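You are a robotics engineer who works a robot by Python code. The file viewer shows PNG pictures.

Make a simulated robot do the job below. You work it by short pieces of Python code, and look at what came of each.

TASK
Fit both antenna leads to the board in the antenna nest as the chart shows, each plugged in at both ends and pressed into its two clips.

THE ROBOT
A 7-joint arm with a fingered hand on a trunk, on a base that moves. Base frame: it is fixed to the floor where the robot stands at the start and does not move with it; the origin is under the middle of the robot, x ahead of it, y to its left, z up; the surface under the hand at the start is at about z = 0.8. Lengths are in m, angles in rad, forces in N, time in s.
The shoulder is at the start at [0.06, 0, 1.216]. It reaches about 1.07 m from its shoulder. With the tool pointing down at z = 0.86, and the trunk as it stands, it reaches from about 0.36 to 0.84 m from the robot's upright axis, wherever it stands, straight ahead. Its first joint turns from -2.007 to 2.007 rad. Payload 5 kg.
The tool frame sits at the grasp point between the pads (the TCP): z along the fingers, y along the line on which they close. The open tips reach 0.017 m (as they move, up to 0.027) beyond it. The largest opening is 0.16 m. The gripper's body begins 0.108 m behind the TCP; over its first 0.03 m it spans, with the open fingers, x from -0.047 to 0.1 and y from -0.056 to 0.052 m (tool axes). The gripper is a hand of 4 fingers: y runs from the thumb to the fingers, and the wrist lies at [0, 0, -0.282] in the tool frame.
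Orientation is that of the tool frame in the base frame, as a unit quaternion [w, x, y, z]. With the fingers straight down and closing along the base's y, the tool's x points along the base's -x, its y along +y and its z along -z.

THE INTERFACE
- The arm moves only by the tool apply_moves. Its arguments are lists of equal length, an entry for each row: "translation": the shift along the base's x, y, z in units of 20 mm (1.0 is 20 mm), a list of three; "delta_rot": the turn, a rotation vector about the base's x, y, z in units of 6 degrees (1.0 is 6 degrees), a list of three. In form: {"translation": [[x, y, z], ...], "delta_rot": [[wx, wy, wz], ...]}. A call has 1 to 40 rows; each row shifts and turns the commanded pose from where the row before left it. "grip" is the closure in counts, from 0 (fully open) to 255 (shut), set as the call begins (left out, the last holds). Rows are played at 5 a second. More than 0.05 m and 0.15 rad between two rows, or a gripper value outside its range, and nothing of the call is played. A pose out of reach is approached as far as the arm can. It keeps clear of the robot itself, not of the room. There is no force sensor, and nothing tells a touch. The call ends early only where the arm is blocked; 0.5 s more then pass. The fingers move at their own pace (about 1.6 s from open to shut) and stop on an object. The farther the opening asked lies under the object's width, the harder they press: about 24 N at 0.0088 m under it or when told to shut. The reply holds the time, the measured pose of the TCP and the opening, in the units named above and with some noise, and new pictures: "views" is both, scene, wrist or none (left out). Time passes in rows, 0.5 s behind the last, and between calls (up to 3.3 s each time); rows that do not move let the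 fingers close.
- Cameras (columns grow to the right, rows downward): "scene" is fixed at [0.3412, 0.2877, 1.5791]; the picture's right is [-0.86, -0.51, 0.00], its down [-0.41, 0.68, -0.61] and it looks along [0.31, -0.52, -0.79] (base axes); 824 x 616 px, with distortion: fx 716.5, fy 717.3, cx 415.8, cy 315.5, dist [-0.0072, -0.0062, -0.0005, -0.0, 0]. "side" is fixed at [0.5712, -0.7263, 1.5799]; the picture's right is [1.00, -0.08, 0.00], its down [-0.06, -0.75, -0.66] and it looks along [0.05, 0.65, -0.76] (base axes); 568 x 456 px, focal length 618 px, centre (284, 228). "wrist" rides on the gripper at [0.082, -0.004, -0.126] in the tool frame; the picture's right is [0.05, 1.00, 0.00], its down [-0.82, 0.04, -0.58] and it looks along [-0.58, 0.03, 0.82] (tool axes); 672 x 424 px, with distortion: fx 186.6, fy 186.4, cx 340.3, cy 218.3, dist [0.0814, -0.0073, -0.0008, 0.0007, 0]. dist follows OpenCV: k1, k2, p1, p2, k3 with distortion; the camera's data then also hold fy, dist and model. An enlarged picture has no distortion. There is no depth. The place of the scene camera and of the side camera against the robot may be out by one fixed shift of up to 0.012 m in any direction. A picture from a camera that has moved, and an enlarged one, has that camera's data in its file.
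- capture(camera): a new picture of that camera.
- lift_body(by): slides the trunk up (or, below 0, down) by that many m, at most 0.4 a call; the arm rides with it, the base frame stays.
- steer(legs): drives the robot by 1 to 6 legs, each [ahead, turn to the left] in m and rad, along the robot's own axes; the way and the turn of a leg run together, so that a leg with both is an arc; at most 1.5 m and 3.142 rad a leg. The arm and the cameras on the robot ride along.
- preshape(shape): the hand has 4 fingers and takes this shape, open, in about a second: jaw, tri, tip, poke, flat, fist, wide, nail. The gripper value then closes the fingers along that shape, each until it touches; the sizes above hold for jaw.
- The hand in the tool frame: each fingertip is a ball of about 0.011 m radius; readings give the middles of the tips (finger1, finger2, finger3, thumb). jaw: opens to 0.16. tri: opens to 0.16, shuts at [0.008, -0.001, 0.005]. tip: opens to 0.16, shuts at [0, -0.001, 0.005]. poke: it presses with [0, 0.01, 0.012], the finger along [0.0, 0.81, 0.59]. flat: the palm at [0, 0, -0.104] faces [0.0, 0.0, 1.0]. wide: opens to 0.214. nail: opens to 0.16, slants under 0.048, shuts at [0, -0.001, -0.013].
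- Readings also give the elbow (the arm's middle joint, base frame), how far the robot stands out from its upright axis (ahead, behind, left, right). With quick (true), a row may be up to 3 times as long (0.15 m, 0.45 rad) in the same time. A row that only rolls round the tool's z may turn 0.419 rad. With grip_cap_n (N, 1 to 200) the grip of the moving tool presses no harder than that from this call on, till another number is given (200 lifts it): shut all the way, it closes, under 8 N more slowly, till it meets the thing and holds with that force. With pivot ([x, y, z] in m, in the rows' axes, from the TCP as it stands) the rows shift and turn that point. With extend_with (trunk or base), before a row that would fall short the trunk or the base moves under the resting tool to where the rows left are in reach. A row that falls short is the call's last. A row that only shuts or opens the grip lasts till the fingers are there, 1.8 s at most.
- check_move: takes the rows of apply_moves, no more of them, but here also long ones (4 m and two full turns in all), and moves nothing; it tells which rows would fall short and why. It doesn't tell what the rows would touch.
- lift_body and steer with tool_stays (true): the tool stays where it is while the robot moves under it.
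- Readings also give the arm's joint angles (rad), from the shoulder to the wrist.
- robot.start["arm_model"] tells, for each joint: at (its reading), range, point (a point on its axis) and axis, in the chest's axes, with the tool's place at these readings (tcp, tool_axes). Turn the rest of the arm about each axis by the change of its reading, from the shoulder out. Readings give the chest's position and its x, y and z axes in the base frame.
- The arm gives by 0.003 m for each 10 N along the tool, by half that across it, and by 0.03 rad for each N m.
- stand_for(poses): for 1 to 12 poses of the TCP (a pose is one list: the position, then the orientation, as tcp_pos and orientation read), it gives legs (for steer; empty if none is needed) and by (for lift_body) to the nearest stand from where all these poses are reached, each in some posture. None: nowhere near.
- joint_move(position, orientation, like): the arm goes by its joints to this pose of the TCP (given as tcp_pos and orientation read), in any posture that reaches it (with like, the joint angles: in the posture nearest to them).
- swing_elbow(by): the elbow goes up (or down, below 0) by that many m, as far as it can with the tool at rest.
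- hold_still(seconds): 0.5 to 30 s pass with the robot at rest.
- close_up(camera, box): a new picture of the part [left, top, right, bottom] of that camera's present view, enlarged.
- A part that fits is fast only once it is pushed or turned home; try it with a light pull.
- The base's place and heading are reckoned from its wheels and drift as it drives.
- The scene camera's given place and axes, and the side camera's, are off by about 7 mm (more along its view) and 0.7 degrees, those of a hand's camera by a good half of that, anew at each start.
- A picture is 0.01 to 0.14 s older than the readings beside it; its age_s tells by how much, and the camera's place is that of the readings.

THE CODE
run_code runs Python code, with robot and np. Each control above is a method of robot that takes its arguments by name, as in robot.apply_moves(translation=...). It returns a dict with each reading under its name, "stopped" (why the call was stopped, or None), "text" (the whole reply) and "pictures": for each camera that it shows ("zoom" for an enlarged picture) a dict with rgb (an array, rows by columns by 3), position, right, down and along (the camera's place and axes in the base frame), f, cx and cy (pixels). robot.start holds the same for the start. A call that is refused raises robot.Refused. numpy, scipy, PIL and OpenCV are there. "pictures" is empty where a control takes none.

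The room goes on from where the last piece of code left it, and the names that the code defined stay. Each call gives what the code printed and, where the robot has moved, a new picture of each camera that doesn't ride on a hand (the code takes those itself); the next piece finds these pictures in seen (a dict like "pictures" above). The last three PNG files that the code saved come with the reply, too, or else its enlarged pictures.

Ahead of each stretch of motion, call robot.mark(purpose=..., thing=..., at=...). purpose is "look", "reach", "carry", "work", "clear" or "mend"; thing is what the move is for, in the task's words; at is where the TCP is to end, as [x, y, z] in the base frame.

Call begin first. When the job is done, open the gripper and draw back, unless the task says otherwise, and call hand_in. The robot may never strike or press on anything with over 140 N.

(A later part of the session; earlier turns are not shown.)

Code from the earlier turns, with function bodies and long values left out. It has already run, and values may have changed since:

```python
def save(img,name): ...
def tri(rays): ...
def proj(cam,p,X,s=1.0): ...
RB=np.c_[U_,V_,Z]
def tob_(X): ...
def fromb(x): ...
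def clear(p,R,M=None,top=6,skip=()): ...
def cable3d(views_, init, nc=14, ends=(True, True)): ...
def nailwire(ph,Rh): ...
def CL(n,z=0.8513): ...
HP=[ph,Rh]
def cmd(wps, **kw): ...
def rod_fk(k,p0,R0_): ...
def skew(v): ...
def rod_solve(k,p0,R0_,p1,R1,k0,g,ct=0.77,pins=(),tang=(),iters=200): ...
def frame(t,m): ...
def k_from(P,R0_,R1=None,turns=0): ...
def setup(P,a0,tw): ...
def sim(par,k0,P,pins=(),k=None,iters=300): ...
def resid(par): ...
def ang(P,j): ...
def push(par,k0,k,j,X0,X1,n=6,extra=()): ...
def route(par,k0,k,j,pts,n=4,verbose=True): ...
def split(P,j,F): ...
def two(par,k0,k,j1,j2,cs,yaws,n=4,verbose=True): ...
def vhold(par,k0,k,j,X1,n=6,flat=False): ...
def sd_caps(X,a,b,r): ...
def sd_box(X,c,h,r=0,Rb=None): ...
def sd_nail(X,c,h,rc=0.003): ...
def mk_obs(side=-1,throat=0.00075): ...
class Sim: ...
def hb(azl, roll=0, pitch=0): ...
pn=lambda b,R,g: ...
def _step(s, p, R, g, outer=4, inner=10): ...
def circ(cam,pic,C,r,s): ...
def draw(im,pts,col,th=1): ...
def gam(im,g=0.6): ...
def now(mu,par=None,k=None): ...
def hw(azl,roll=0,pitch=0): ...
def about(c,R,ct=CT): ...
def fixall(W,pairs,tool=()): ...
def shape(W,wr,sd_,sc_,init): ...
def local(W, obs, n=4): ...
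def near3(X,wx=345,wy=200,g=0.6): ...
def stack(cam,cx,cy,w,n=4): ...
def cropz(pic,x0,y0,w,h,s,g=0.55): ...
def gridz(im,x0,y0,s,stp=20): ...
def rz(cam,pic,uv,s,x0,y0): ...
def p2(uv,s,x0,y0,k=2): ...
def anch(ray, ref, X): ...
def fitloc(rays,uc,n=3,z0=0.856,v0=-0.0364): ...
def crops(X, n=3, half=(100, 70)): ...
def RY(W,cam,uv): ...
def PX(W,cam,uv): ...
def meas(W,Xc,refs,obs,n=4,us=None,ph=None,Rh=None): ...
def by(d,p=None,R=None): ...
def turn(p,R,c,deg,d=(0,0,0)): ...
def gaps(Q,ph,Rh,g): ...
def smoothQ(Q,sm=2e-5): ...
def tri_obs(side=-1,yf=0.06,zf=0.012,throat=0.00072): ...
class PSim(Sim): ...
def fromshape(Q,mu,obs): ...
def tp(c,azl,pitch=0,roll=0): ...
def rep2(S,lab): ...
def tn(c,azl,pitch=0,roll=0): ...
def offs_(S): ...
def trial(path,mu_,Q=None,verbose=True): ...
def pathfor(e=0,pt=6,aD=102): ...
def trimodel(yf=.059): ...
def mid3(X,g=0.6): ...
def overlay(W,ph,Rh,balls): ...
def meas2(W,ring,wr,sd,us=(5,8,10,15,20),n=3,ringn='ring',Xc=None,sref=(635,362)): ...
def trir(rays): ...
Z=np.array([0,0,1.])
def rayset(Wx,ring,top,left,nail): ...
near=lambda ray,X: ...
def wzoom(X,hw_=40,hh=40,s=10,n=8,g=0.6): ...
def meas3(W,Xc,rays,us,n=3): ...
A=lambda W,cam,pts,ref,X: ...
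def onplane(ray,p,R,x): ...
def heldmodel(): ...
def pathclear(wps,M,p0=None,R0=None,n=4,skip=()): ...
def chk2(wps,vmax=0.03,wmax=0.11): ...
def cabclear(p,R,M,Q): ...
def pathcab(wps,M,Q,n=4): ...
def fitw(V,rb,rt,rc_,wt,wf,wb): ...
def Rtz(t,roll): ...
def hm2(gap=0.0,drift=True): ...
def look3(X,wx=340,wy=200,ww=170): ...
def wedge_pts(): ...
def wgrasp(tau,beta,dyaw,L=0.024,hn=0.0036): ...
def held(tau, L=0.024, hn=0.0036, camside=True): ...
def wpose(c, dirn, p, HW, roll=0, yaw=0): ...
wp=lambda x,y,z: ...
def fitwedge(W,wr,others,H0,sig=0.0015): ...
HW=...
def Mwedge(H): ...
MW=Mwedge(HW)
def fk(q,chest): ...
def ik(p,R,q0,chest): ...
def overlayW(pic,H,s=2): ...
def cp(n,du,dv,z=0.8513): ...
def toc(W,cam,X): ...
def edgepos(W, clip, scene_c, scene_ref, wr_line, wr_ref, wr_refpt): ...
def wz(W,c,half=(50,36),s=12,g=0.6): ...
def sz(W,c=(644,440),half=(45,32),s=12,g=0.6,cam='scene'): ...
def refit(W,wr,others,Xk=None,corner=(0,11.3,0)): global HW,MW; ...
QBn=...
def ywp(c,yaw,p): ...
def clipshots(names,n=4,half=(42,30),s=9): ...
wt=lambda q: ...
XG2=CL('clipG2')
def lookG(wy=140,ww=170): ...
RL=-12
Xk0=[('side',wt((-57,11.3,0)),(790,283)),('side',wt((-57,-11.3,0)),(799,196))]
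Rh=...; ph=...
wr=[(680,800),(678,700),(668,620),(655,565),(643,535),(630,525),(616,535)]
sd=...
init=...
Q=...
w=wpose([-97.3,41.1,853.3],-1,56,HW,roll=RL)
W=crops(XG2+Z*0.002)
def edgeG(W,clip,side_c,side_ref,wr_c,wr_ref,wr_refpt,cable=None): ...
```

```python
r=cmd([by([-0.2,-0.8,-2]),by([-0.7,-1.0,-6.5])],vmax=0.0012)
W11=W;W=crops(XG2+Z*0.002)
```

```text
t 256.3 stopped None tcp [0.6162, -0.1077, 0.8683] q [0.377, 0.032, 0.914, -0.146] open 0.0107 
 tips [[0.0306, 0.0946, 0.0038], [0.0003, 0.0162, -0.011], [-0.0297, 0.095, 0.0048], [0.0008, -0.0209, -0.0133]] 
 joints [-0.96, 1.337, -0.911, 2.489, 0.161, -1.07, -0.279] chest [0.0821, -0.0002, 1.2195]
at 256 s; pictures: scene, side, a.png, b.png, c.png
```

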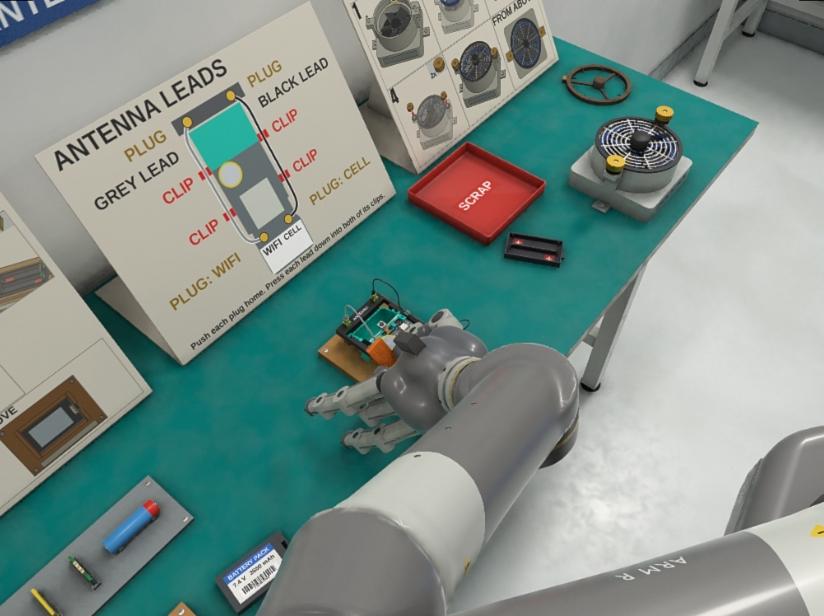

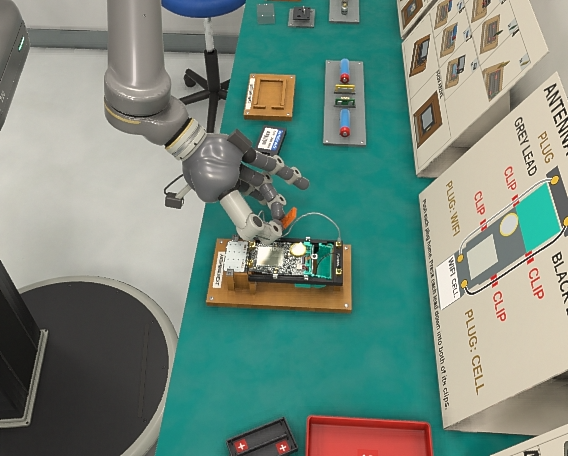

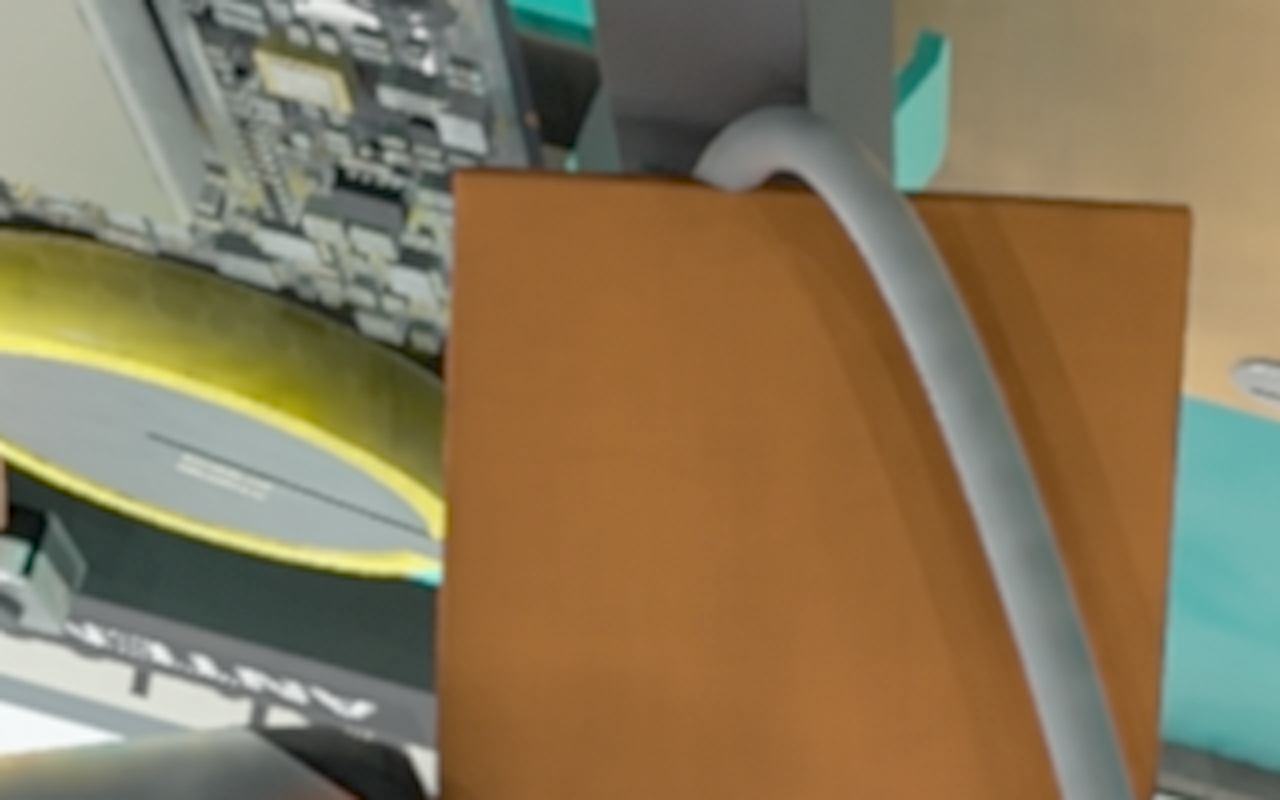

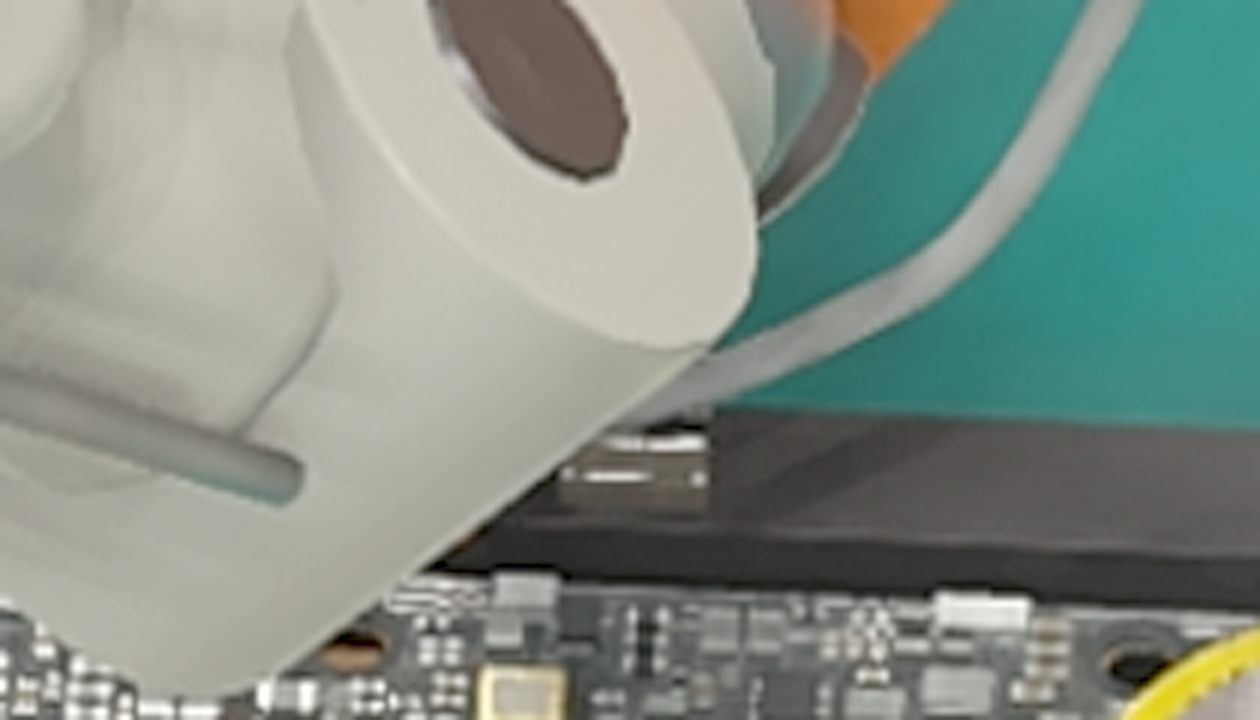

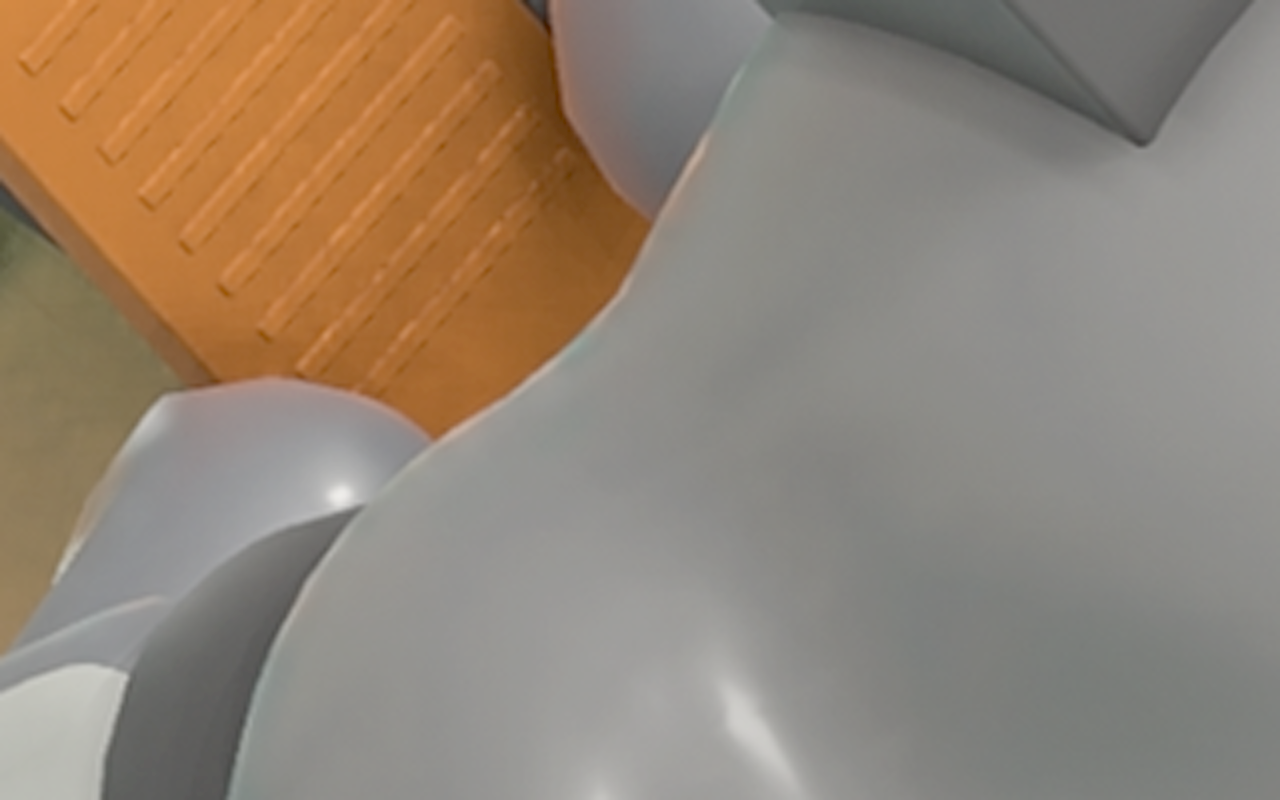

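```python
ra=anch(RY(W11,'wrist',(306,39)),RY(W11,'wrist',(596,240)),cp('clipG2',-3,-2.5));rb=anch(RY(W11,'side',(520,702)),RY(W11,'side',(637,393)),XG2)
XY,e=tri([ra,rb]);print(tob_(XY)*1000,e)
Xk=edgeG(W,'clipG2',(470,543),(637,393),(455,167),(303,80),XY,(725,182))
save(np.hstack([sz(W,(640,430),(45,32),10,cam='side'),wz(W,(740,170),(45,32),10)]),'a')
```

```text
[-95.8314  23.5787 847.6077] [0.00014362183283787578, 0.00014362183283800185]
corner rel clip [-6.33 -7.25 -1.36] z 849.9 miss [0.05 0.05]
edge over cable [-6.33  0.92 -3.24] z 848.1
at 256 s; pictures: a.png
```

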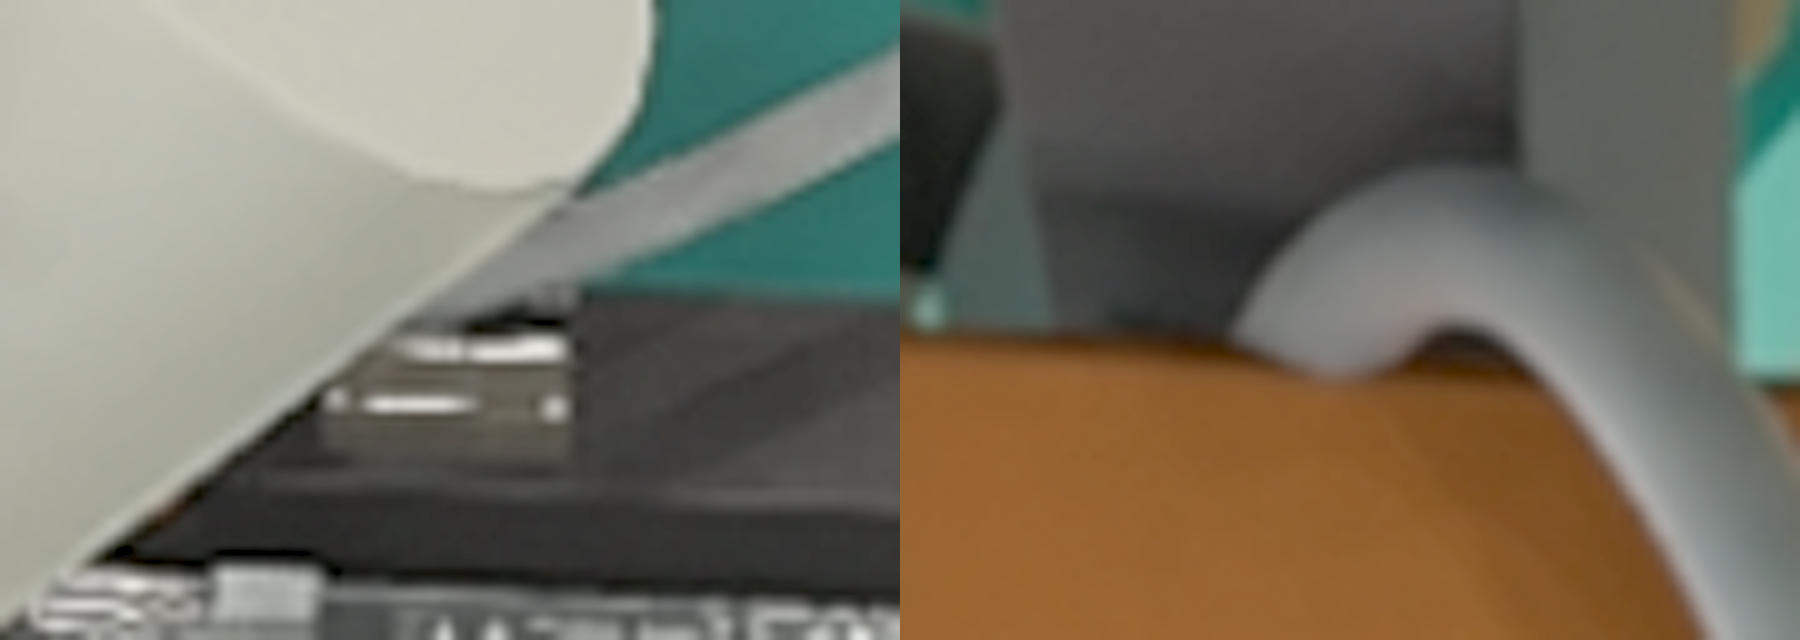

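```python
r=cmd([by([0.1,-0.3,-1.7])],vmax=0.0006)
W12=W;W=crops(XG2+Z*0.002)
```

```text
t 257.3 stopped None tcp [0.6162, -0.1075, 0.8678] q [0.377, 0.032, 0.914, -0.147] open 0.0107 
 tips [[0.0306, 0.0946, 0.0038], [0.0003, 0.0162, -0.011], [-0.0297, 0.095, 0.0048], [0.0008, -0.0209, -0.0133]] 
 joints [-0.96, 1.339, -0.909, 2.487, 0.162, -1.068, -0.281] chest [0.082, -0.0001, 1.2195]
at 257 s; pictures: scene, side, a.png, b.png, c.png
```

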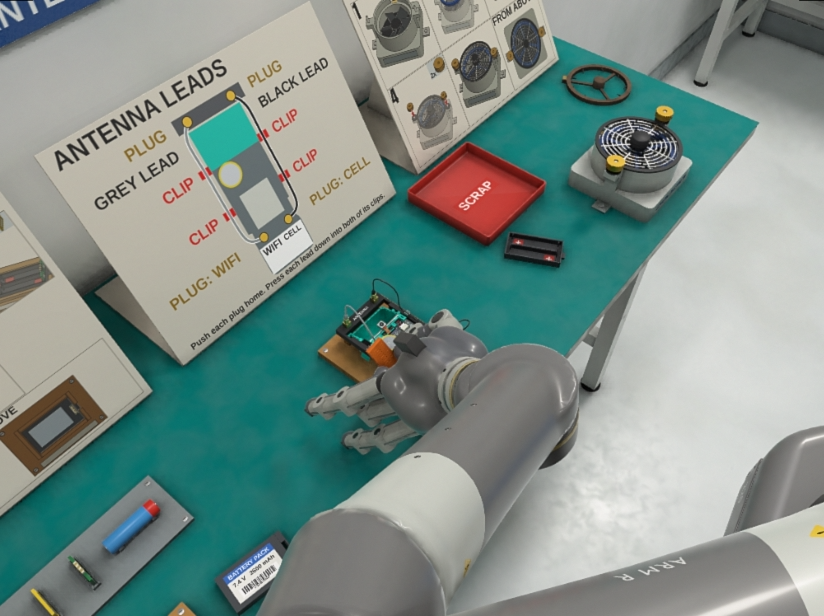

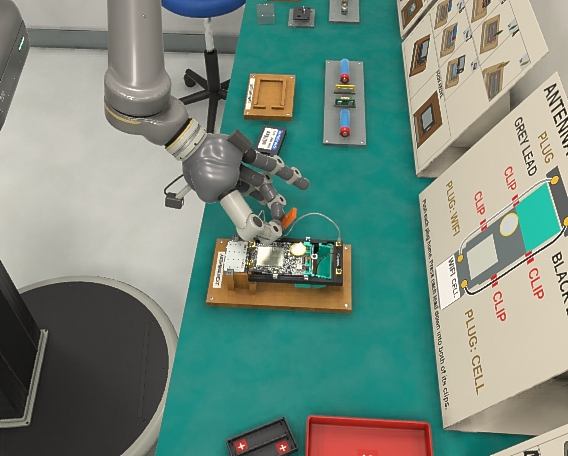

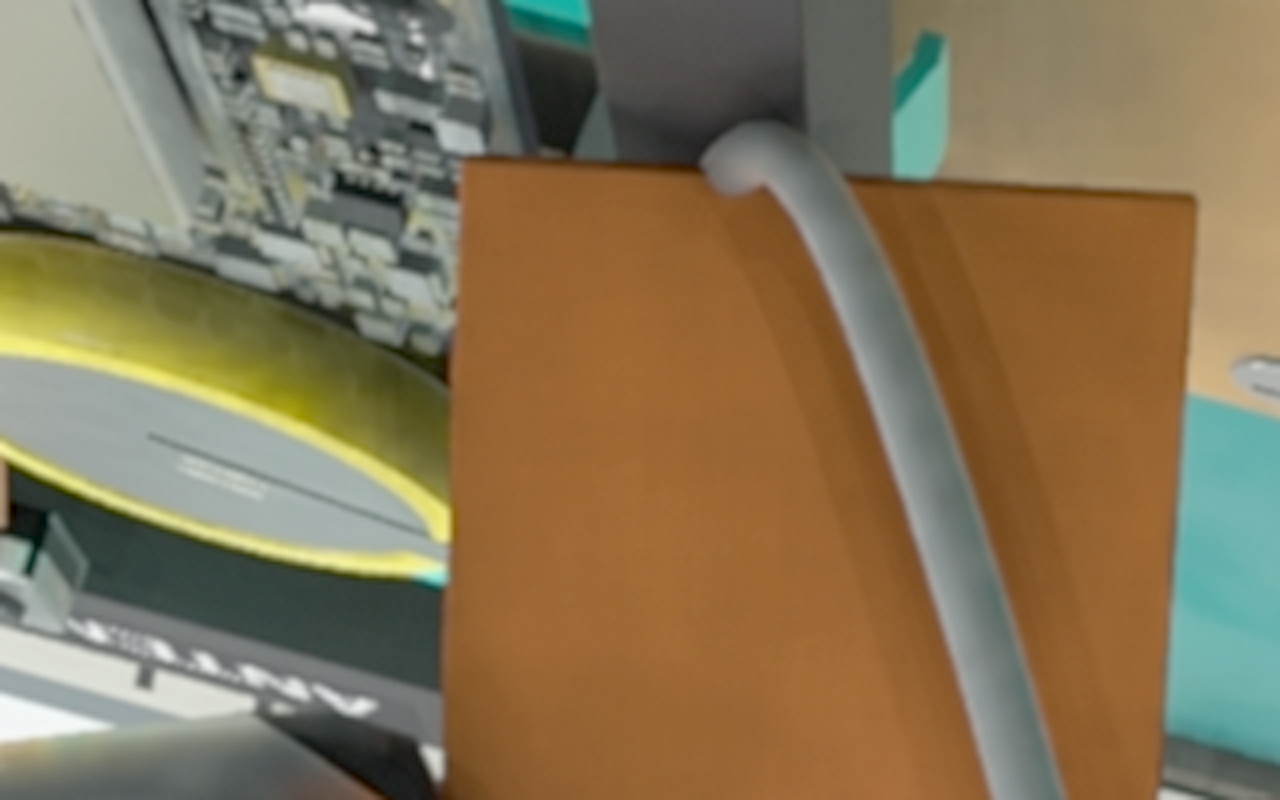

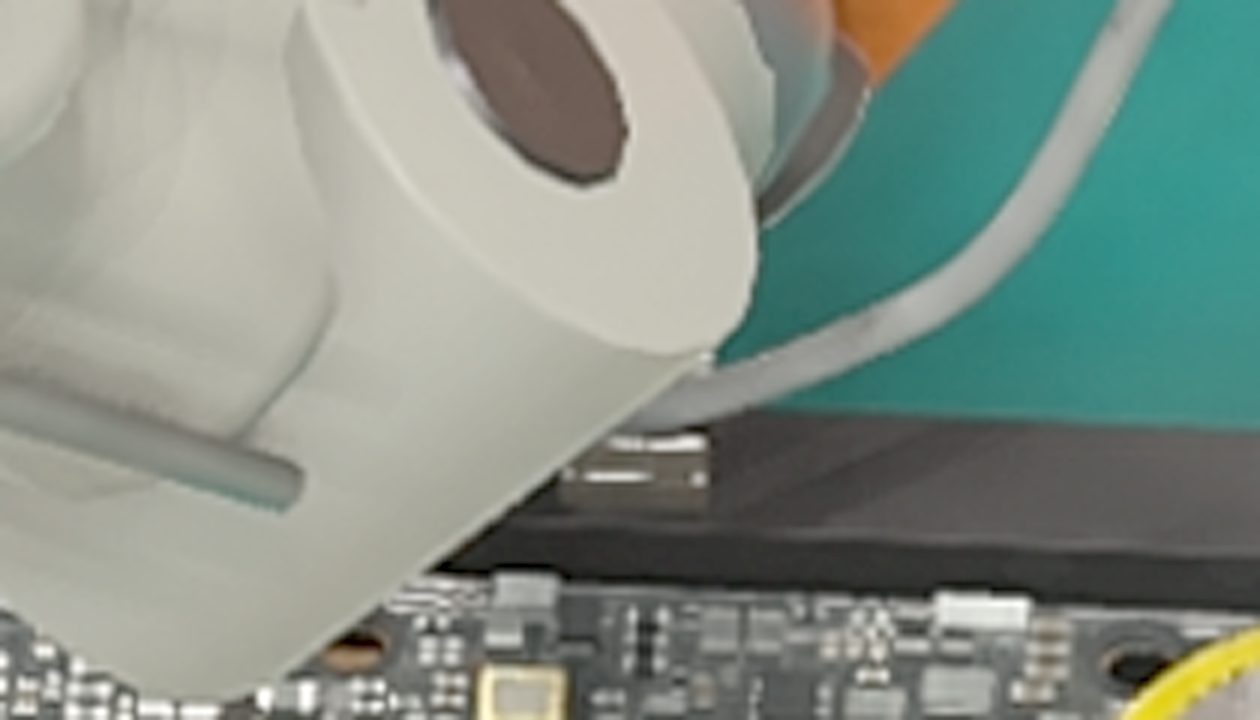

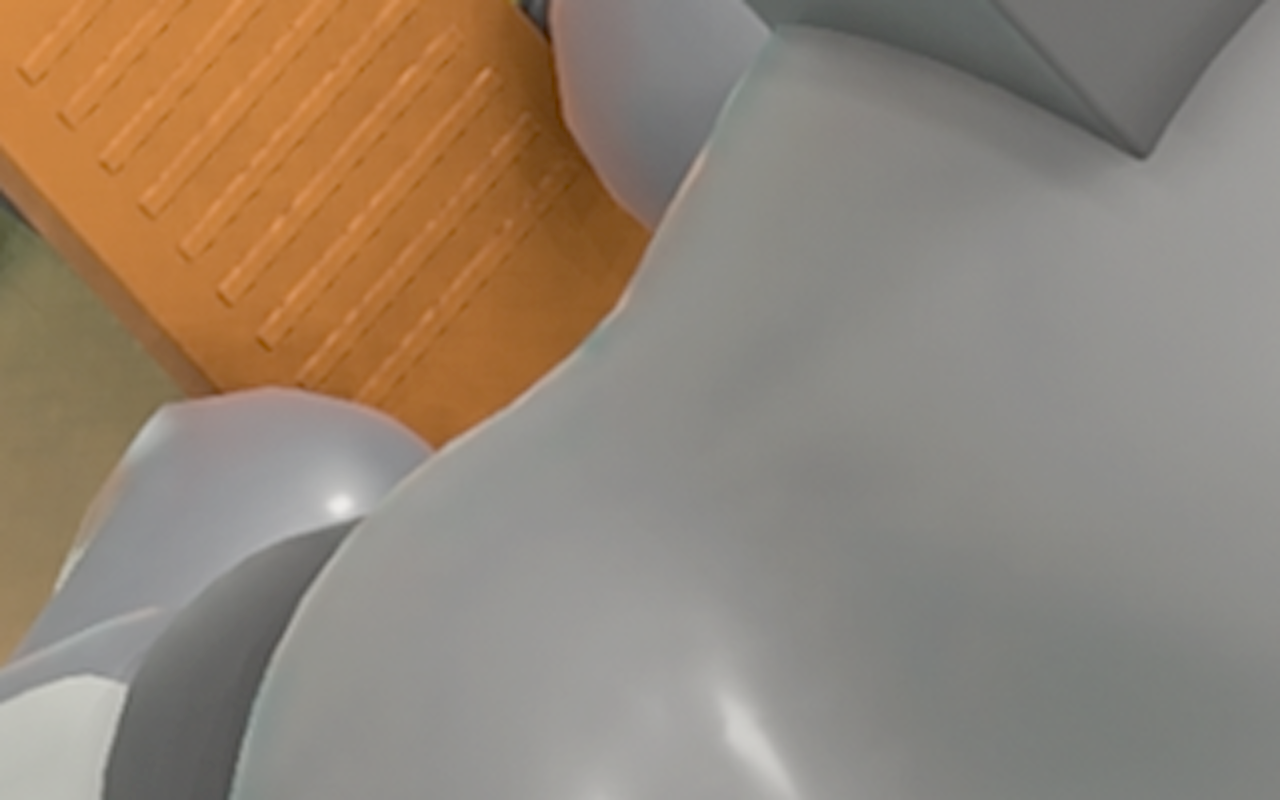

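```python
r=cmd([by([0,0,5.2])],vmax=0.0012)
W13=W;W=crops(XG2+Z*0.002)
```

```text
t 258.8 stopped None tcp [0.6154, -0.109, 0.8705] q [0.377, 0.032, 0.914, -0.146] open 0.0107 
 tips [[0.0306, 0.0946, 0.0038], [0.0003, 0.0162, -0.011], [-0.0297, 0.095, 0.0048], [0.0008, -0.0209, -0.0133]] 
 joints [-0.958, 1.328, -0.916, 2.494, 0.154, -1.07, -0.281] chest [0.082, -0.0002, 1.2195]
at 259 s; pictures: scene, side, a.png, b.png, c.png
```

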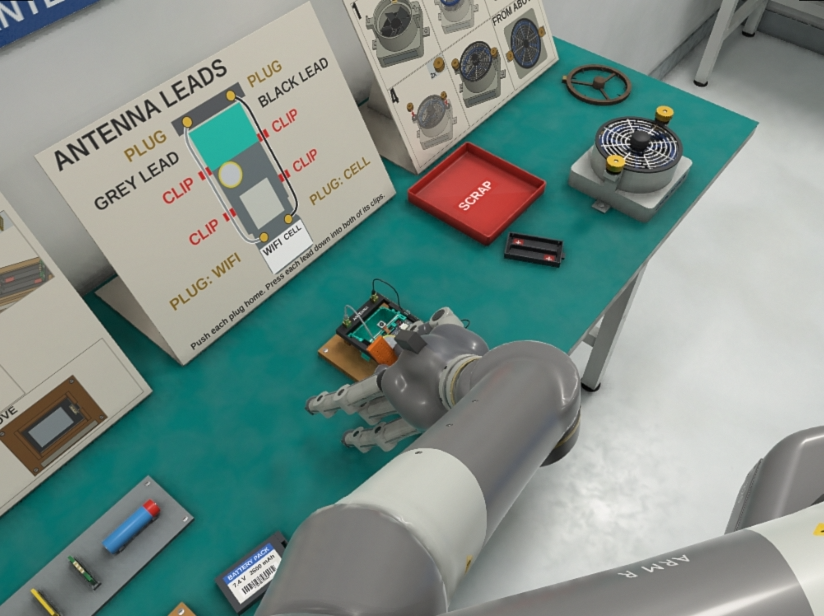

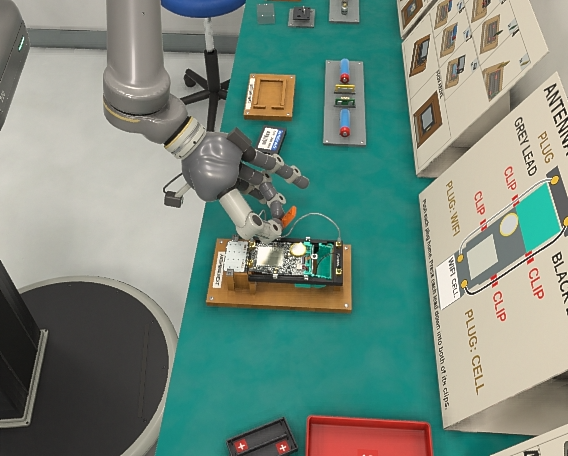

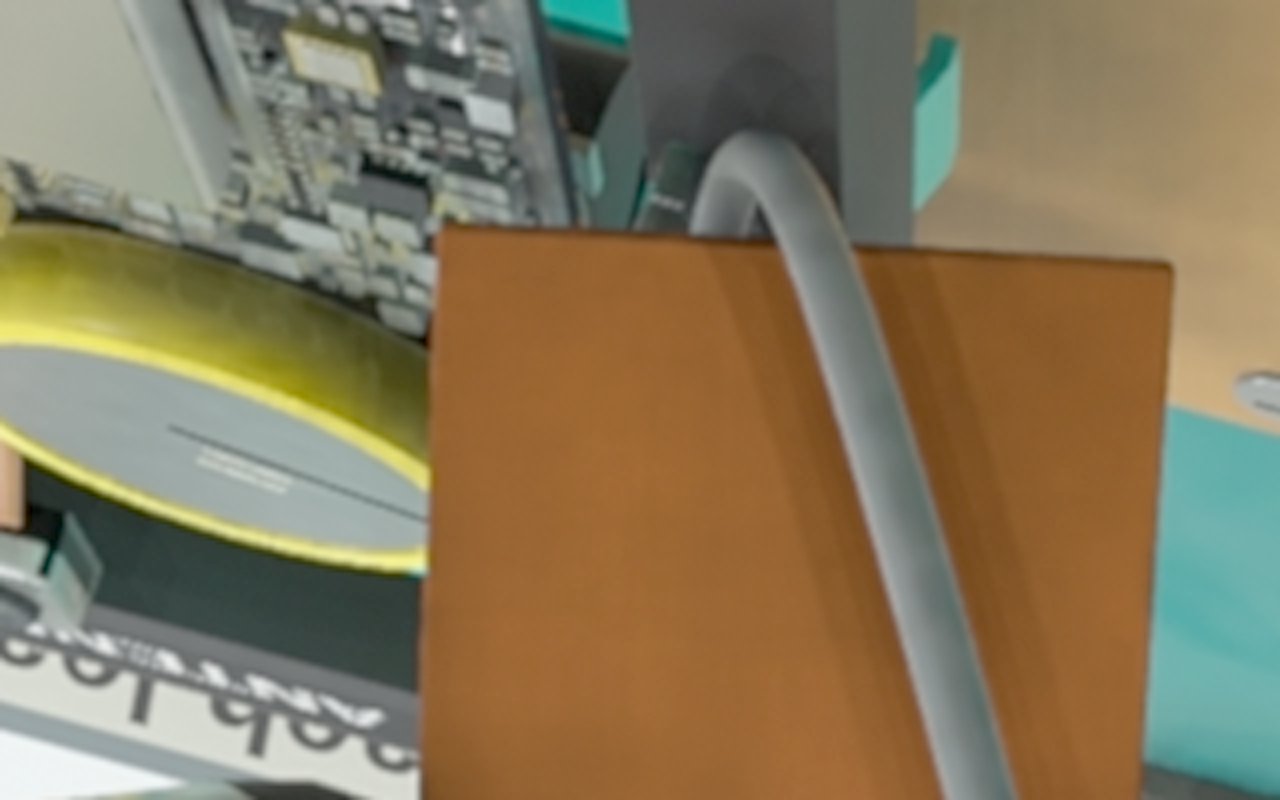

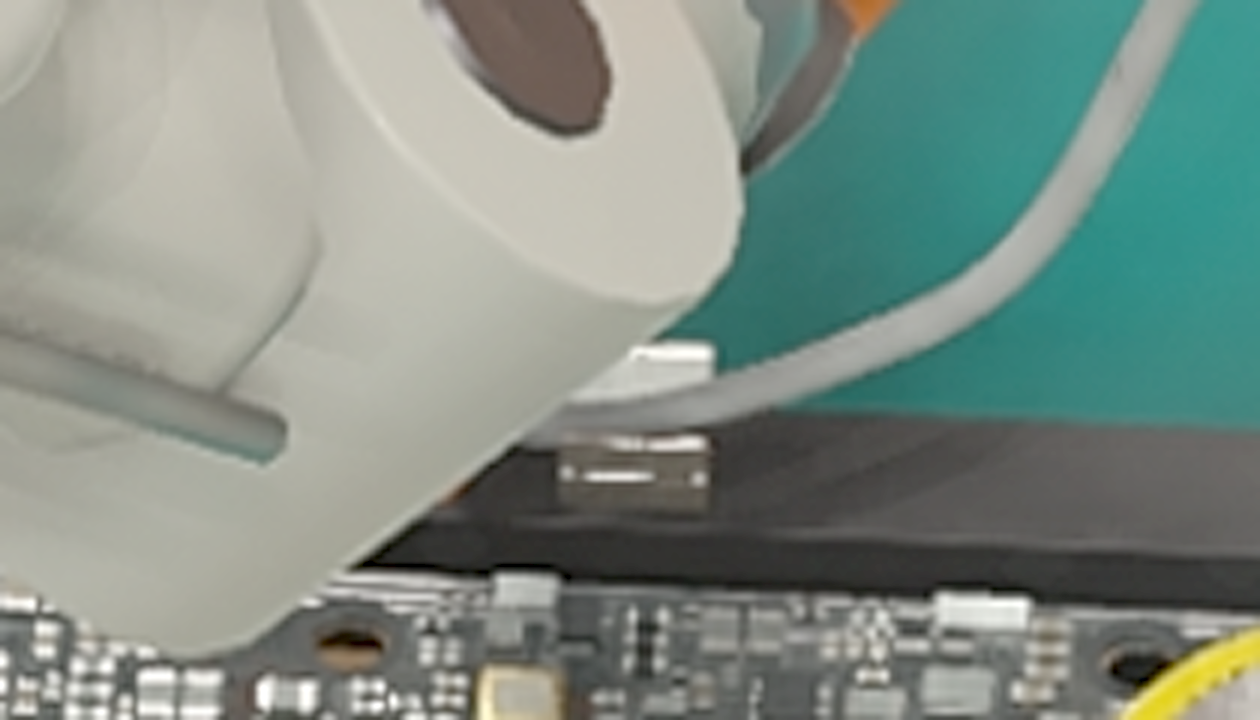

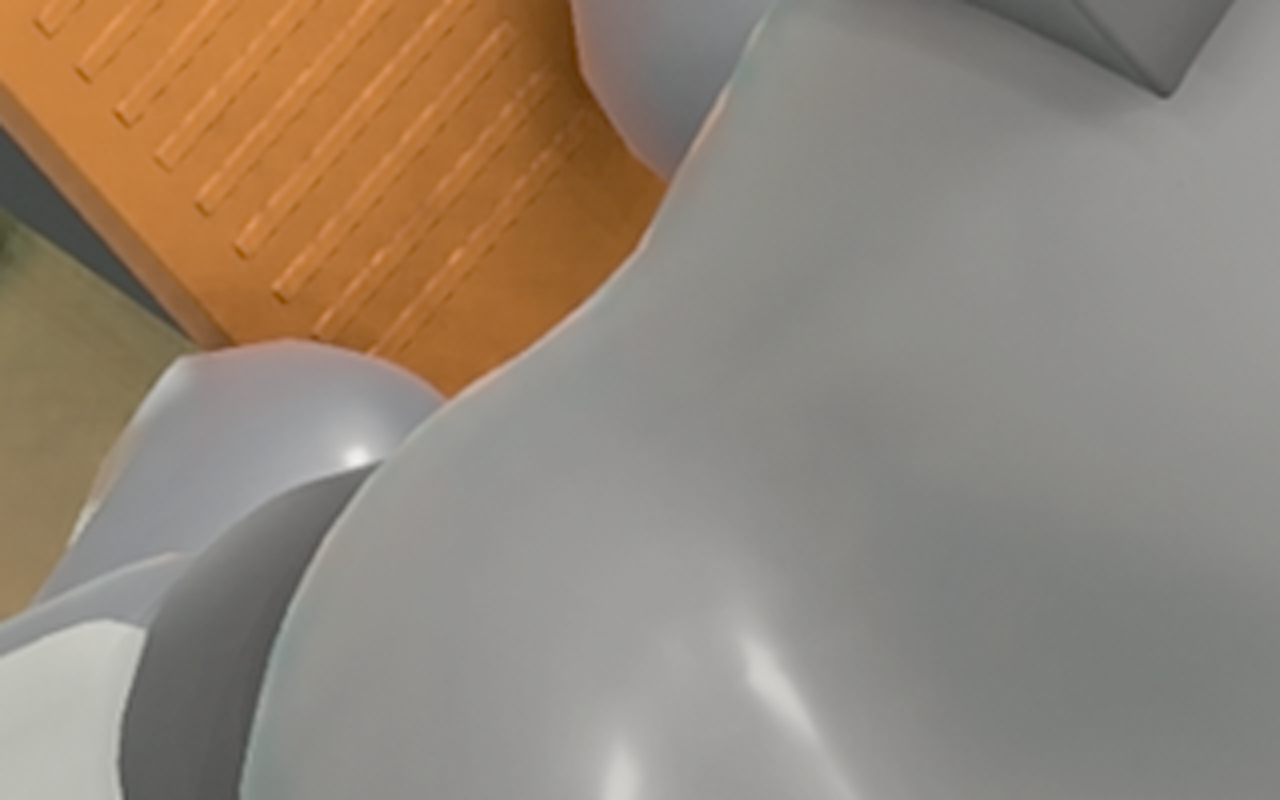

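```python
Xk=edgeG(W,'clipG2',(452,503),(637,393),(443,224),(333,60),XY,(720,238))
d=(Xk-XG2)@RB*1000
du=4.7-d[0];dv=-5.6-d[1];print(du,dv)
r=cmd([by([0.5,0.3,4.2]),by([du,dv,4.2]),by([du,dv,2.4])],vmax=0.003)
W14=W;W=crops(XG2+Z*0.002)
```

```text
corner rel clip [-6.96 -7.64  1.69] z 853.0 miss [0.01 0.01]
edge over cable [-6.96  0.83 -0.26] z 851.0
11.658946861832163 2.042904834217004
t 260.7 stopped None tcp [0.6253, -0.1083, 0.8721] q [0.377, 0.032, 0.914, -0.146] open 0.0107 
 tips [[0.0306, 0.0946, 0.0038], [0.0003, 0.0162, -0.011], [-0.0297, 0.095, 0.0048], [0.0008, -0.0209, -0.0133]] 
 joints [-0.951, 1.321, -0.929, 2.466, 0.122, -1.038, -0.286] chest [0.0821, -0.0002, 1.2195]
at 261 s; pictures: scene, side, a.png, b.png, c.png
```

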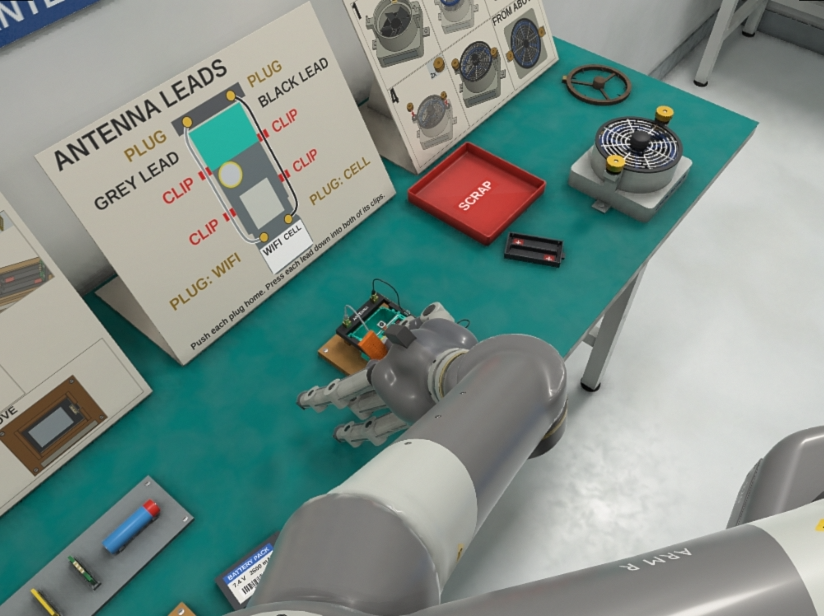

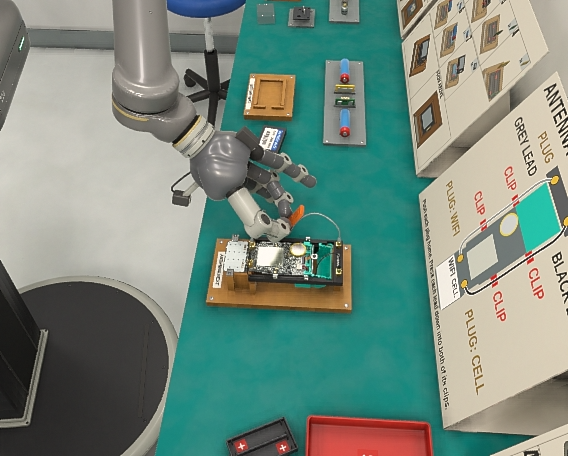

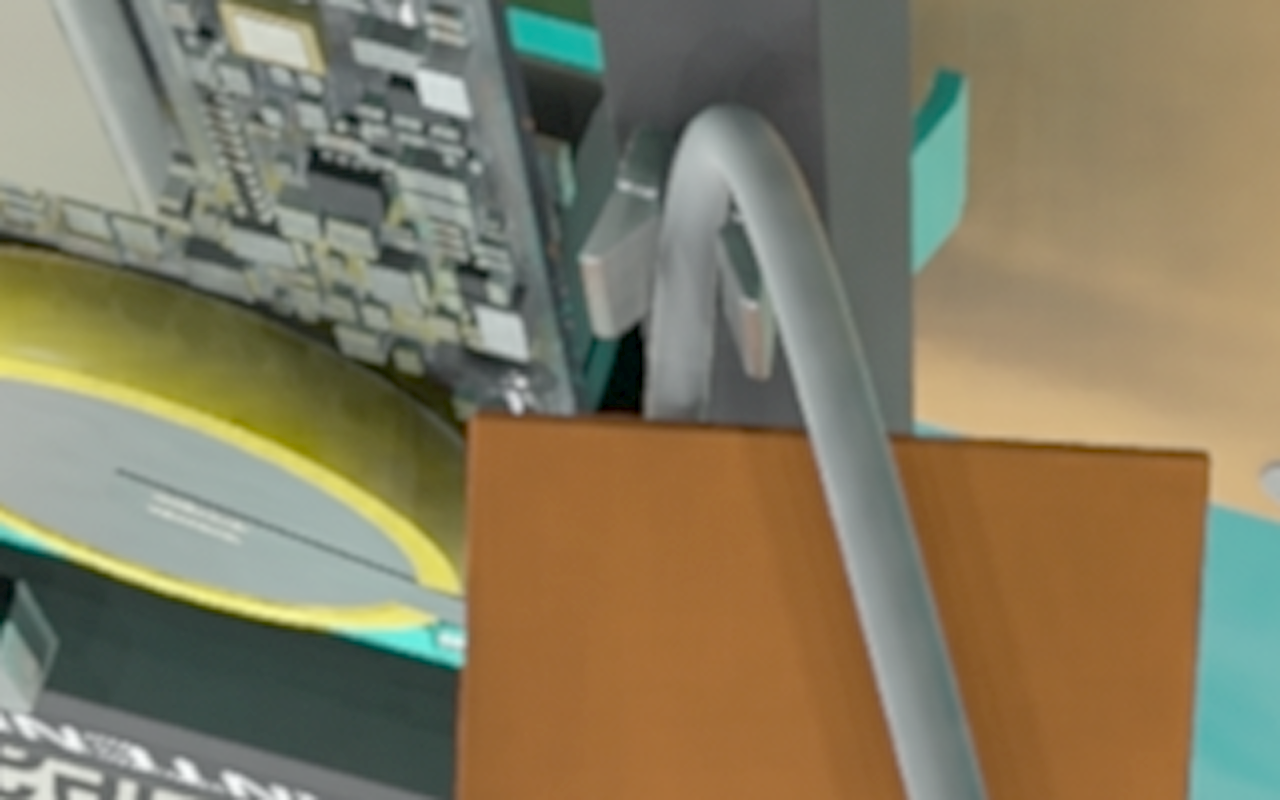

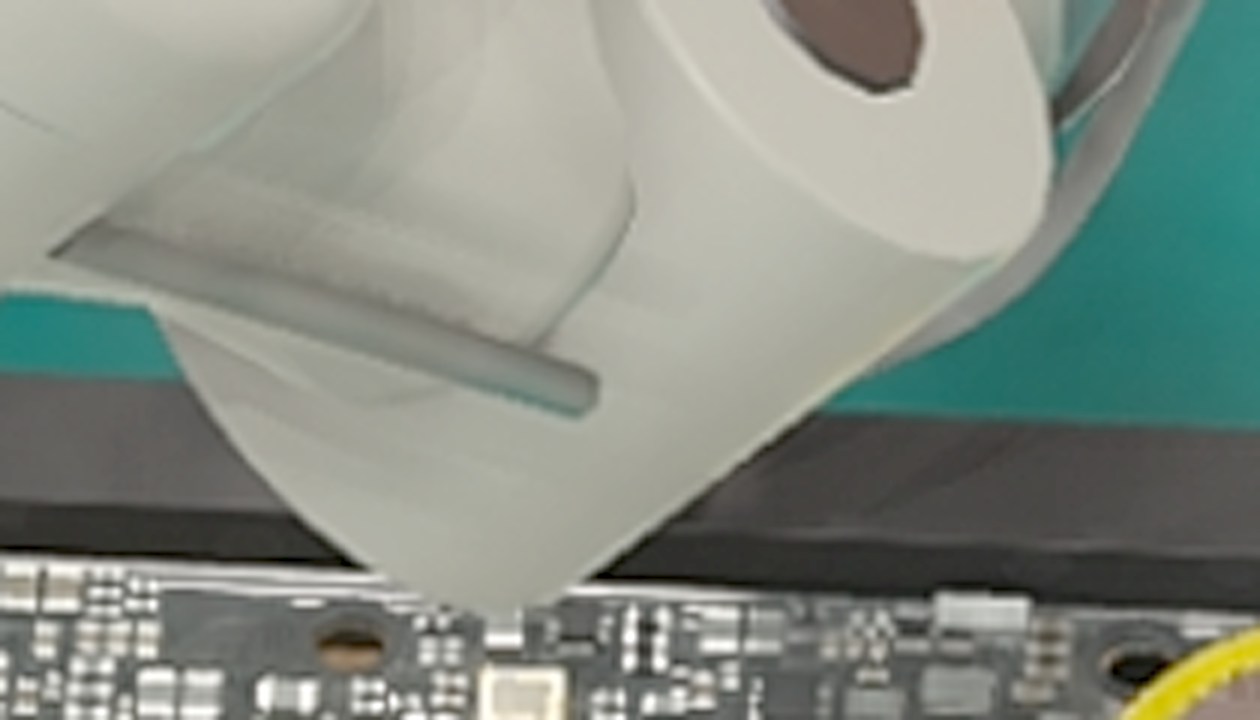

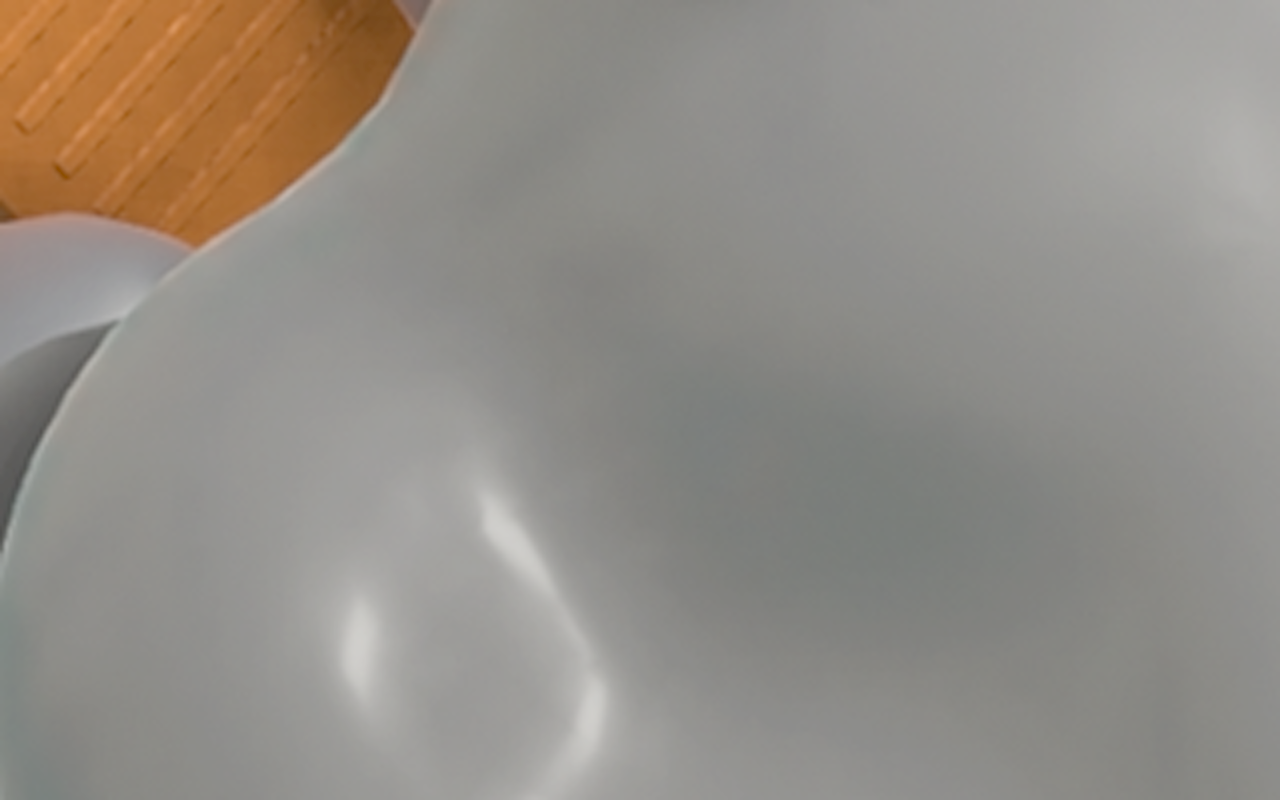

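```python
Xk=edgeG(W,'clipG2',(750,460),(637,393),(470,410),(580,257),cp('clipG2',-3,-2.5),(675,421))
print('HP corner',((HP[0]+HP[1]@wt((0,11.3,0))-XG2)@RB*1000).round(2))
```

```text
corner rel clip [ 4.93 -5.79  2.83] z 854.1 miss [0.13 0.13]
edge over cable [4.93 0.36 1.31] z 852.6
HP corner [ 5.77 -6.08  3.75]
at 261 s; pictures: none, as the robot has not moved
```

```python
HP[0]=HP[0]+RB@np.array([-0.85,0.3,-0.9])/1000
RL=-7
w=wpose([-87.1,42.4,845.7],-1,56,HW,roll=RL);print(cabclear(*w,MW,QBn))
r=cmd([w],vmax=0.0016,wmax=0.02)
W15=W;W=crops(XG2+Z*0.002)
```

```text
(6.5, 'tdip')
t 262.2 stopped None tcp [0.628, -0.1099, 0.8667] q [0.382, 0.051, 0.917, -0.108] open 0.0107 
 tips [[0.0306, 0.0946, 0.0038], [0.0003, 0.0162, -0.011], [-0.0297, 0.095, 0.0048], [0.0008, -0.0209, -0.0133]] 
 joints [-0.871, 1.293, -0.909, 2.464, 0.113, -1.134, -0.244] chest [0.0822, -0.0003, 1.2195]
at 262 s; pictures: scene, side, a.png, b.png, c.png
```

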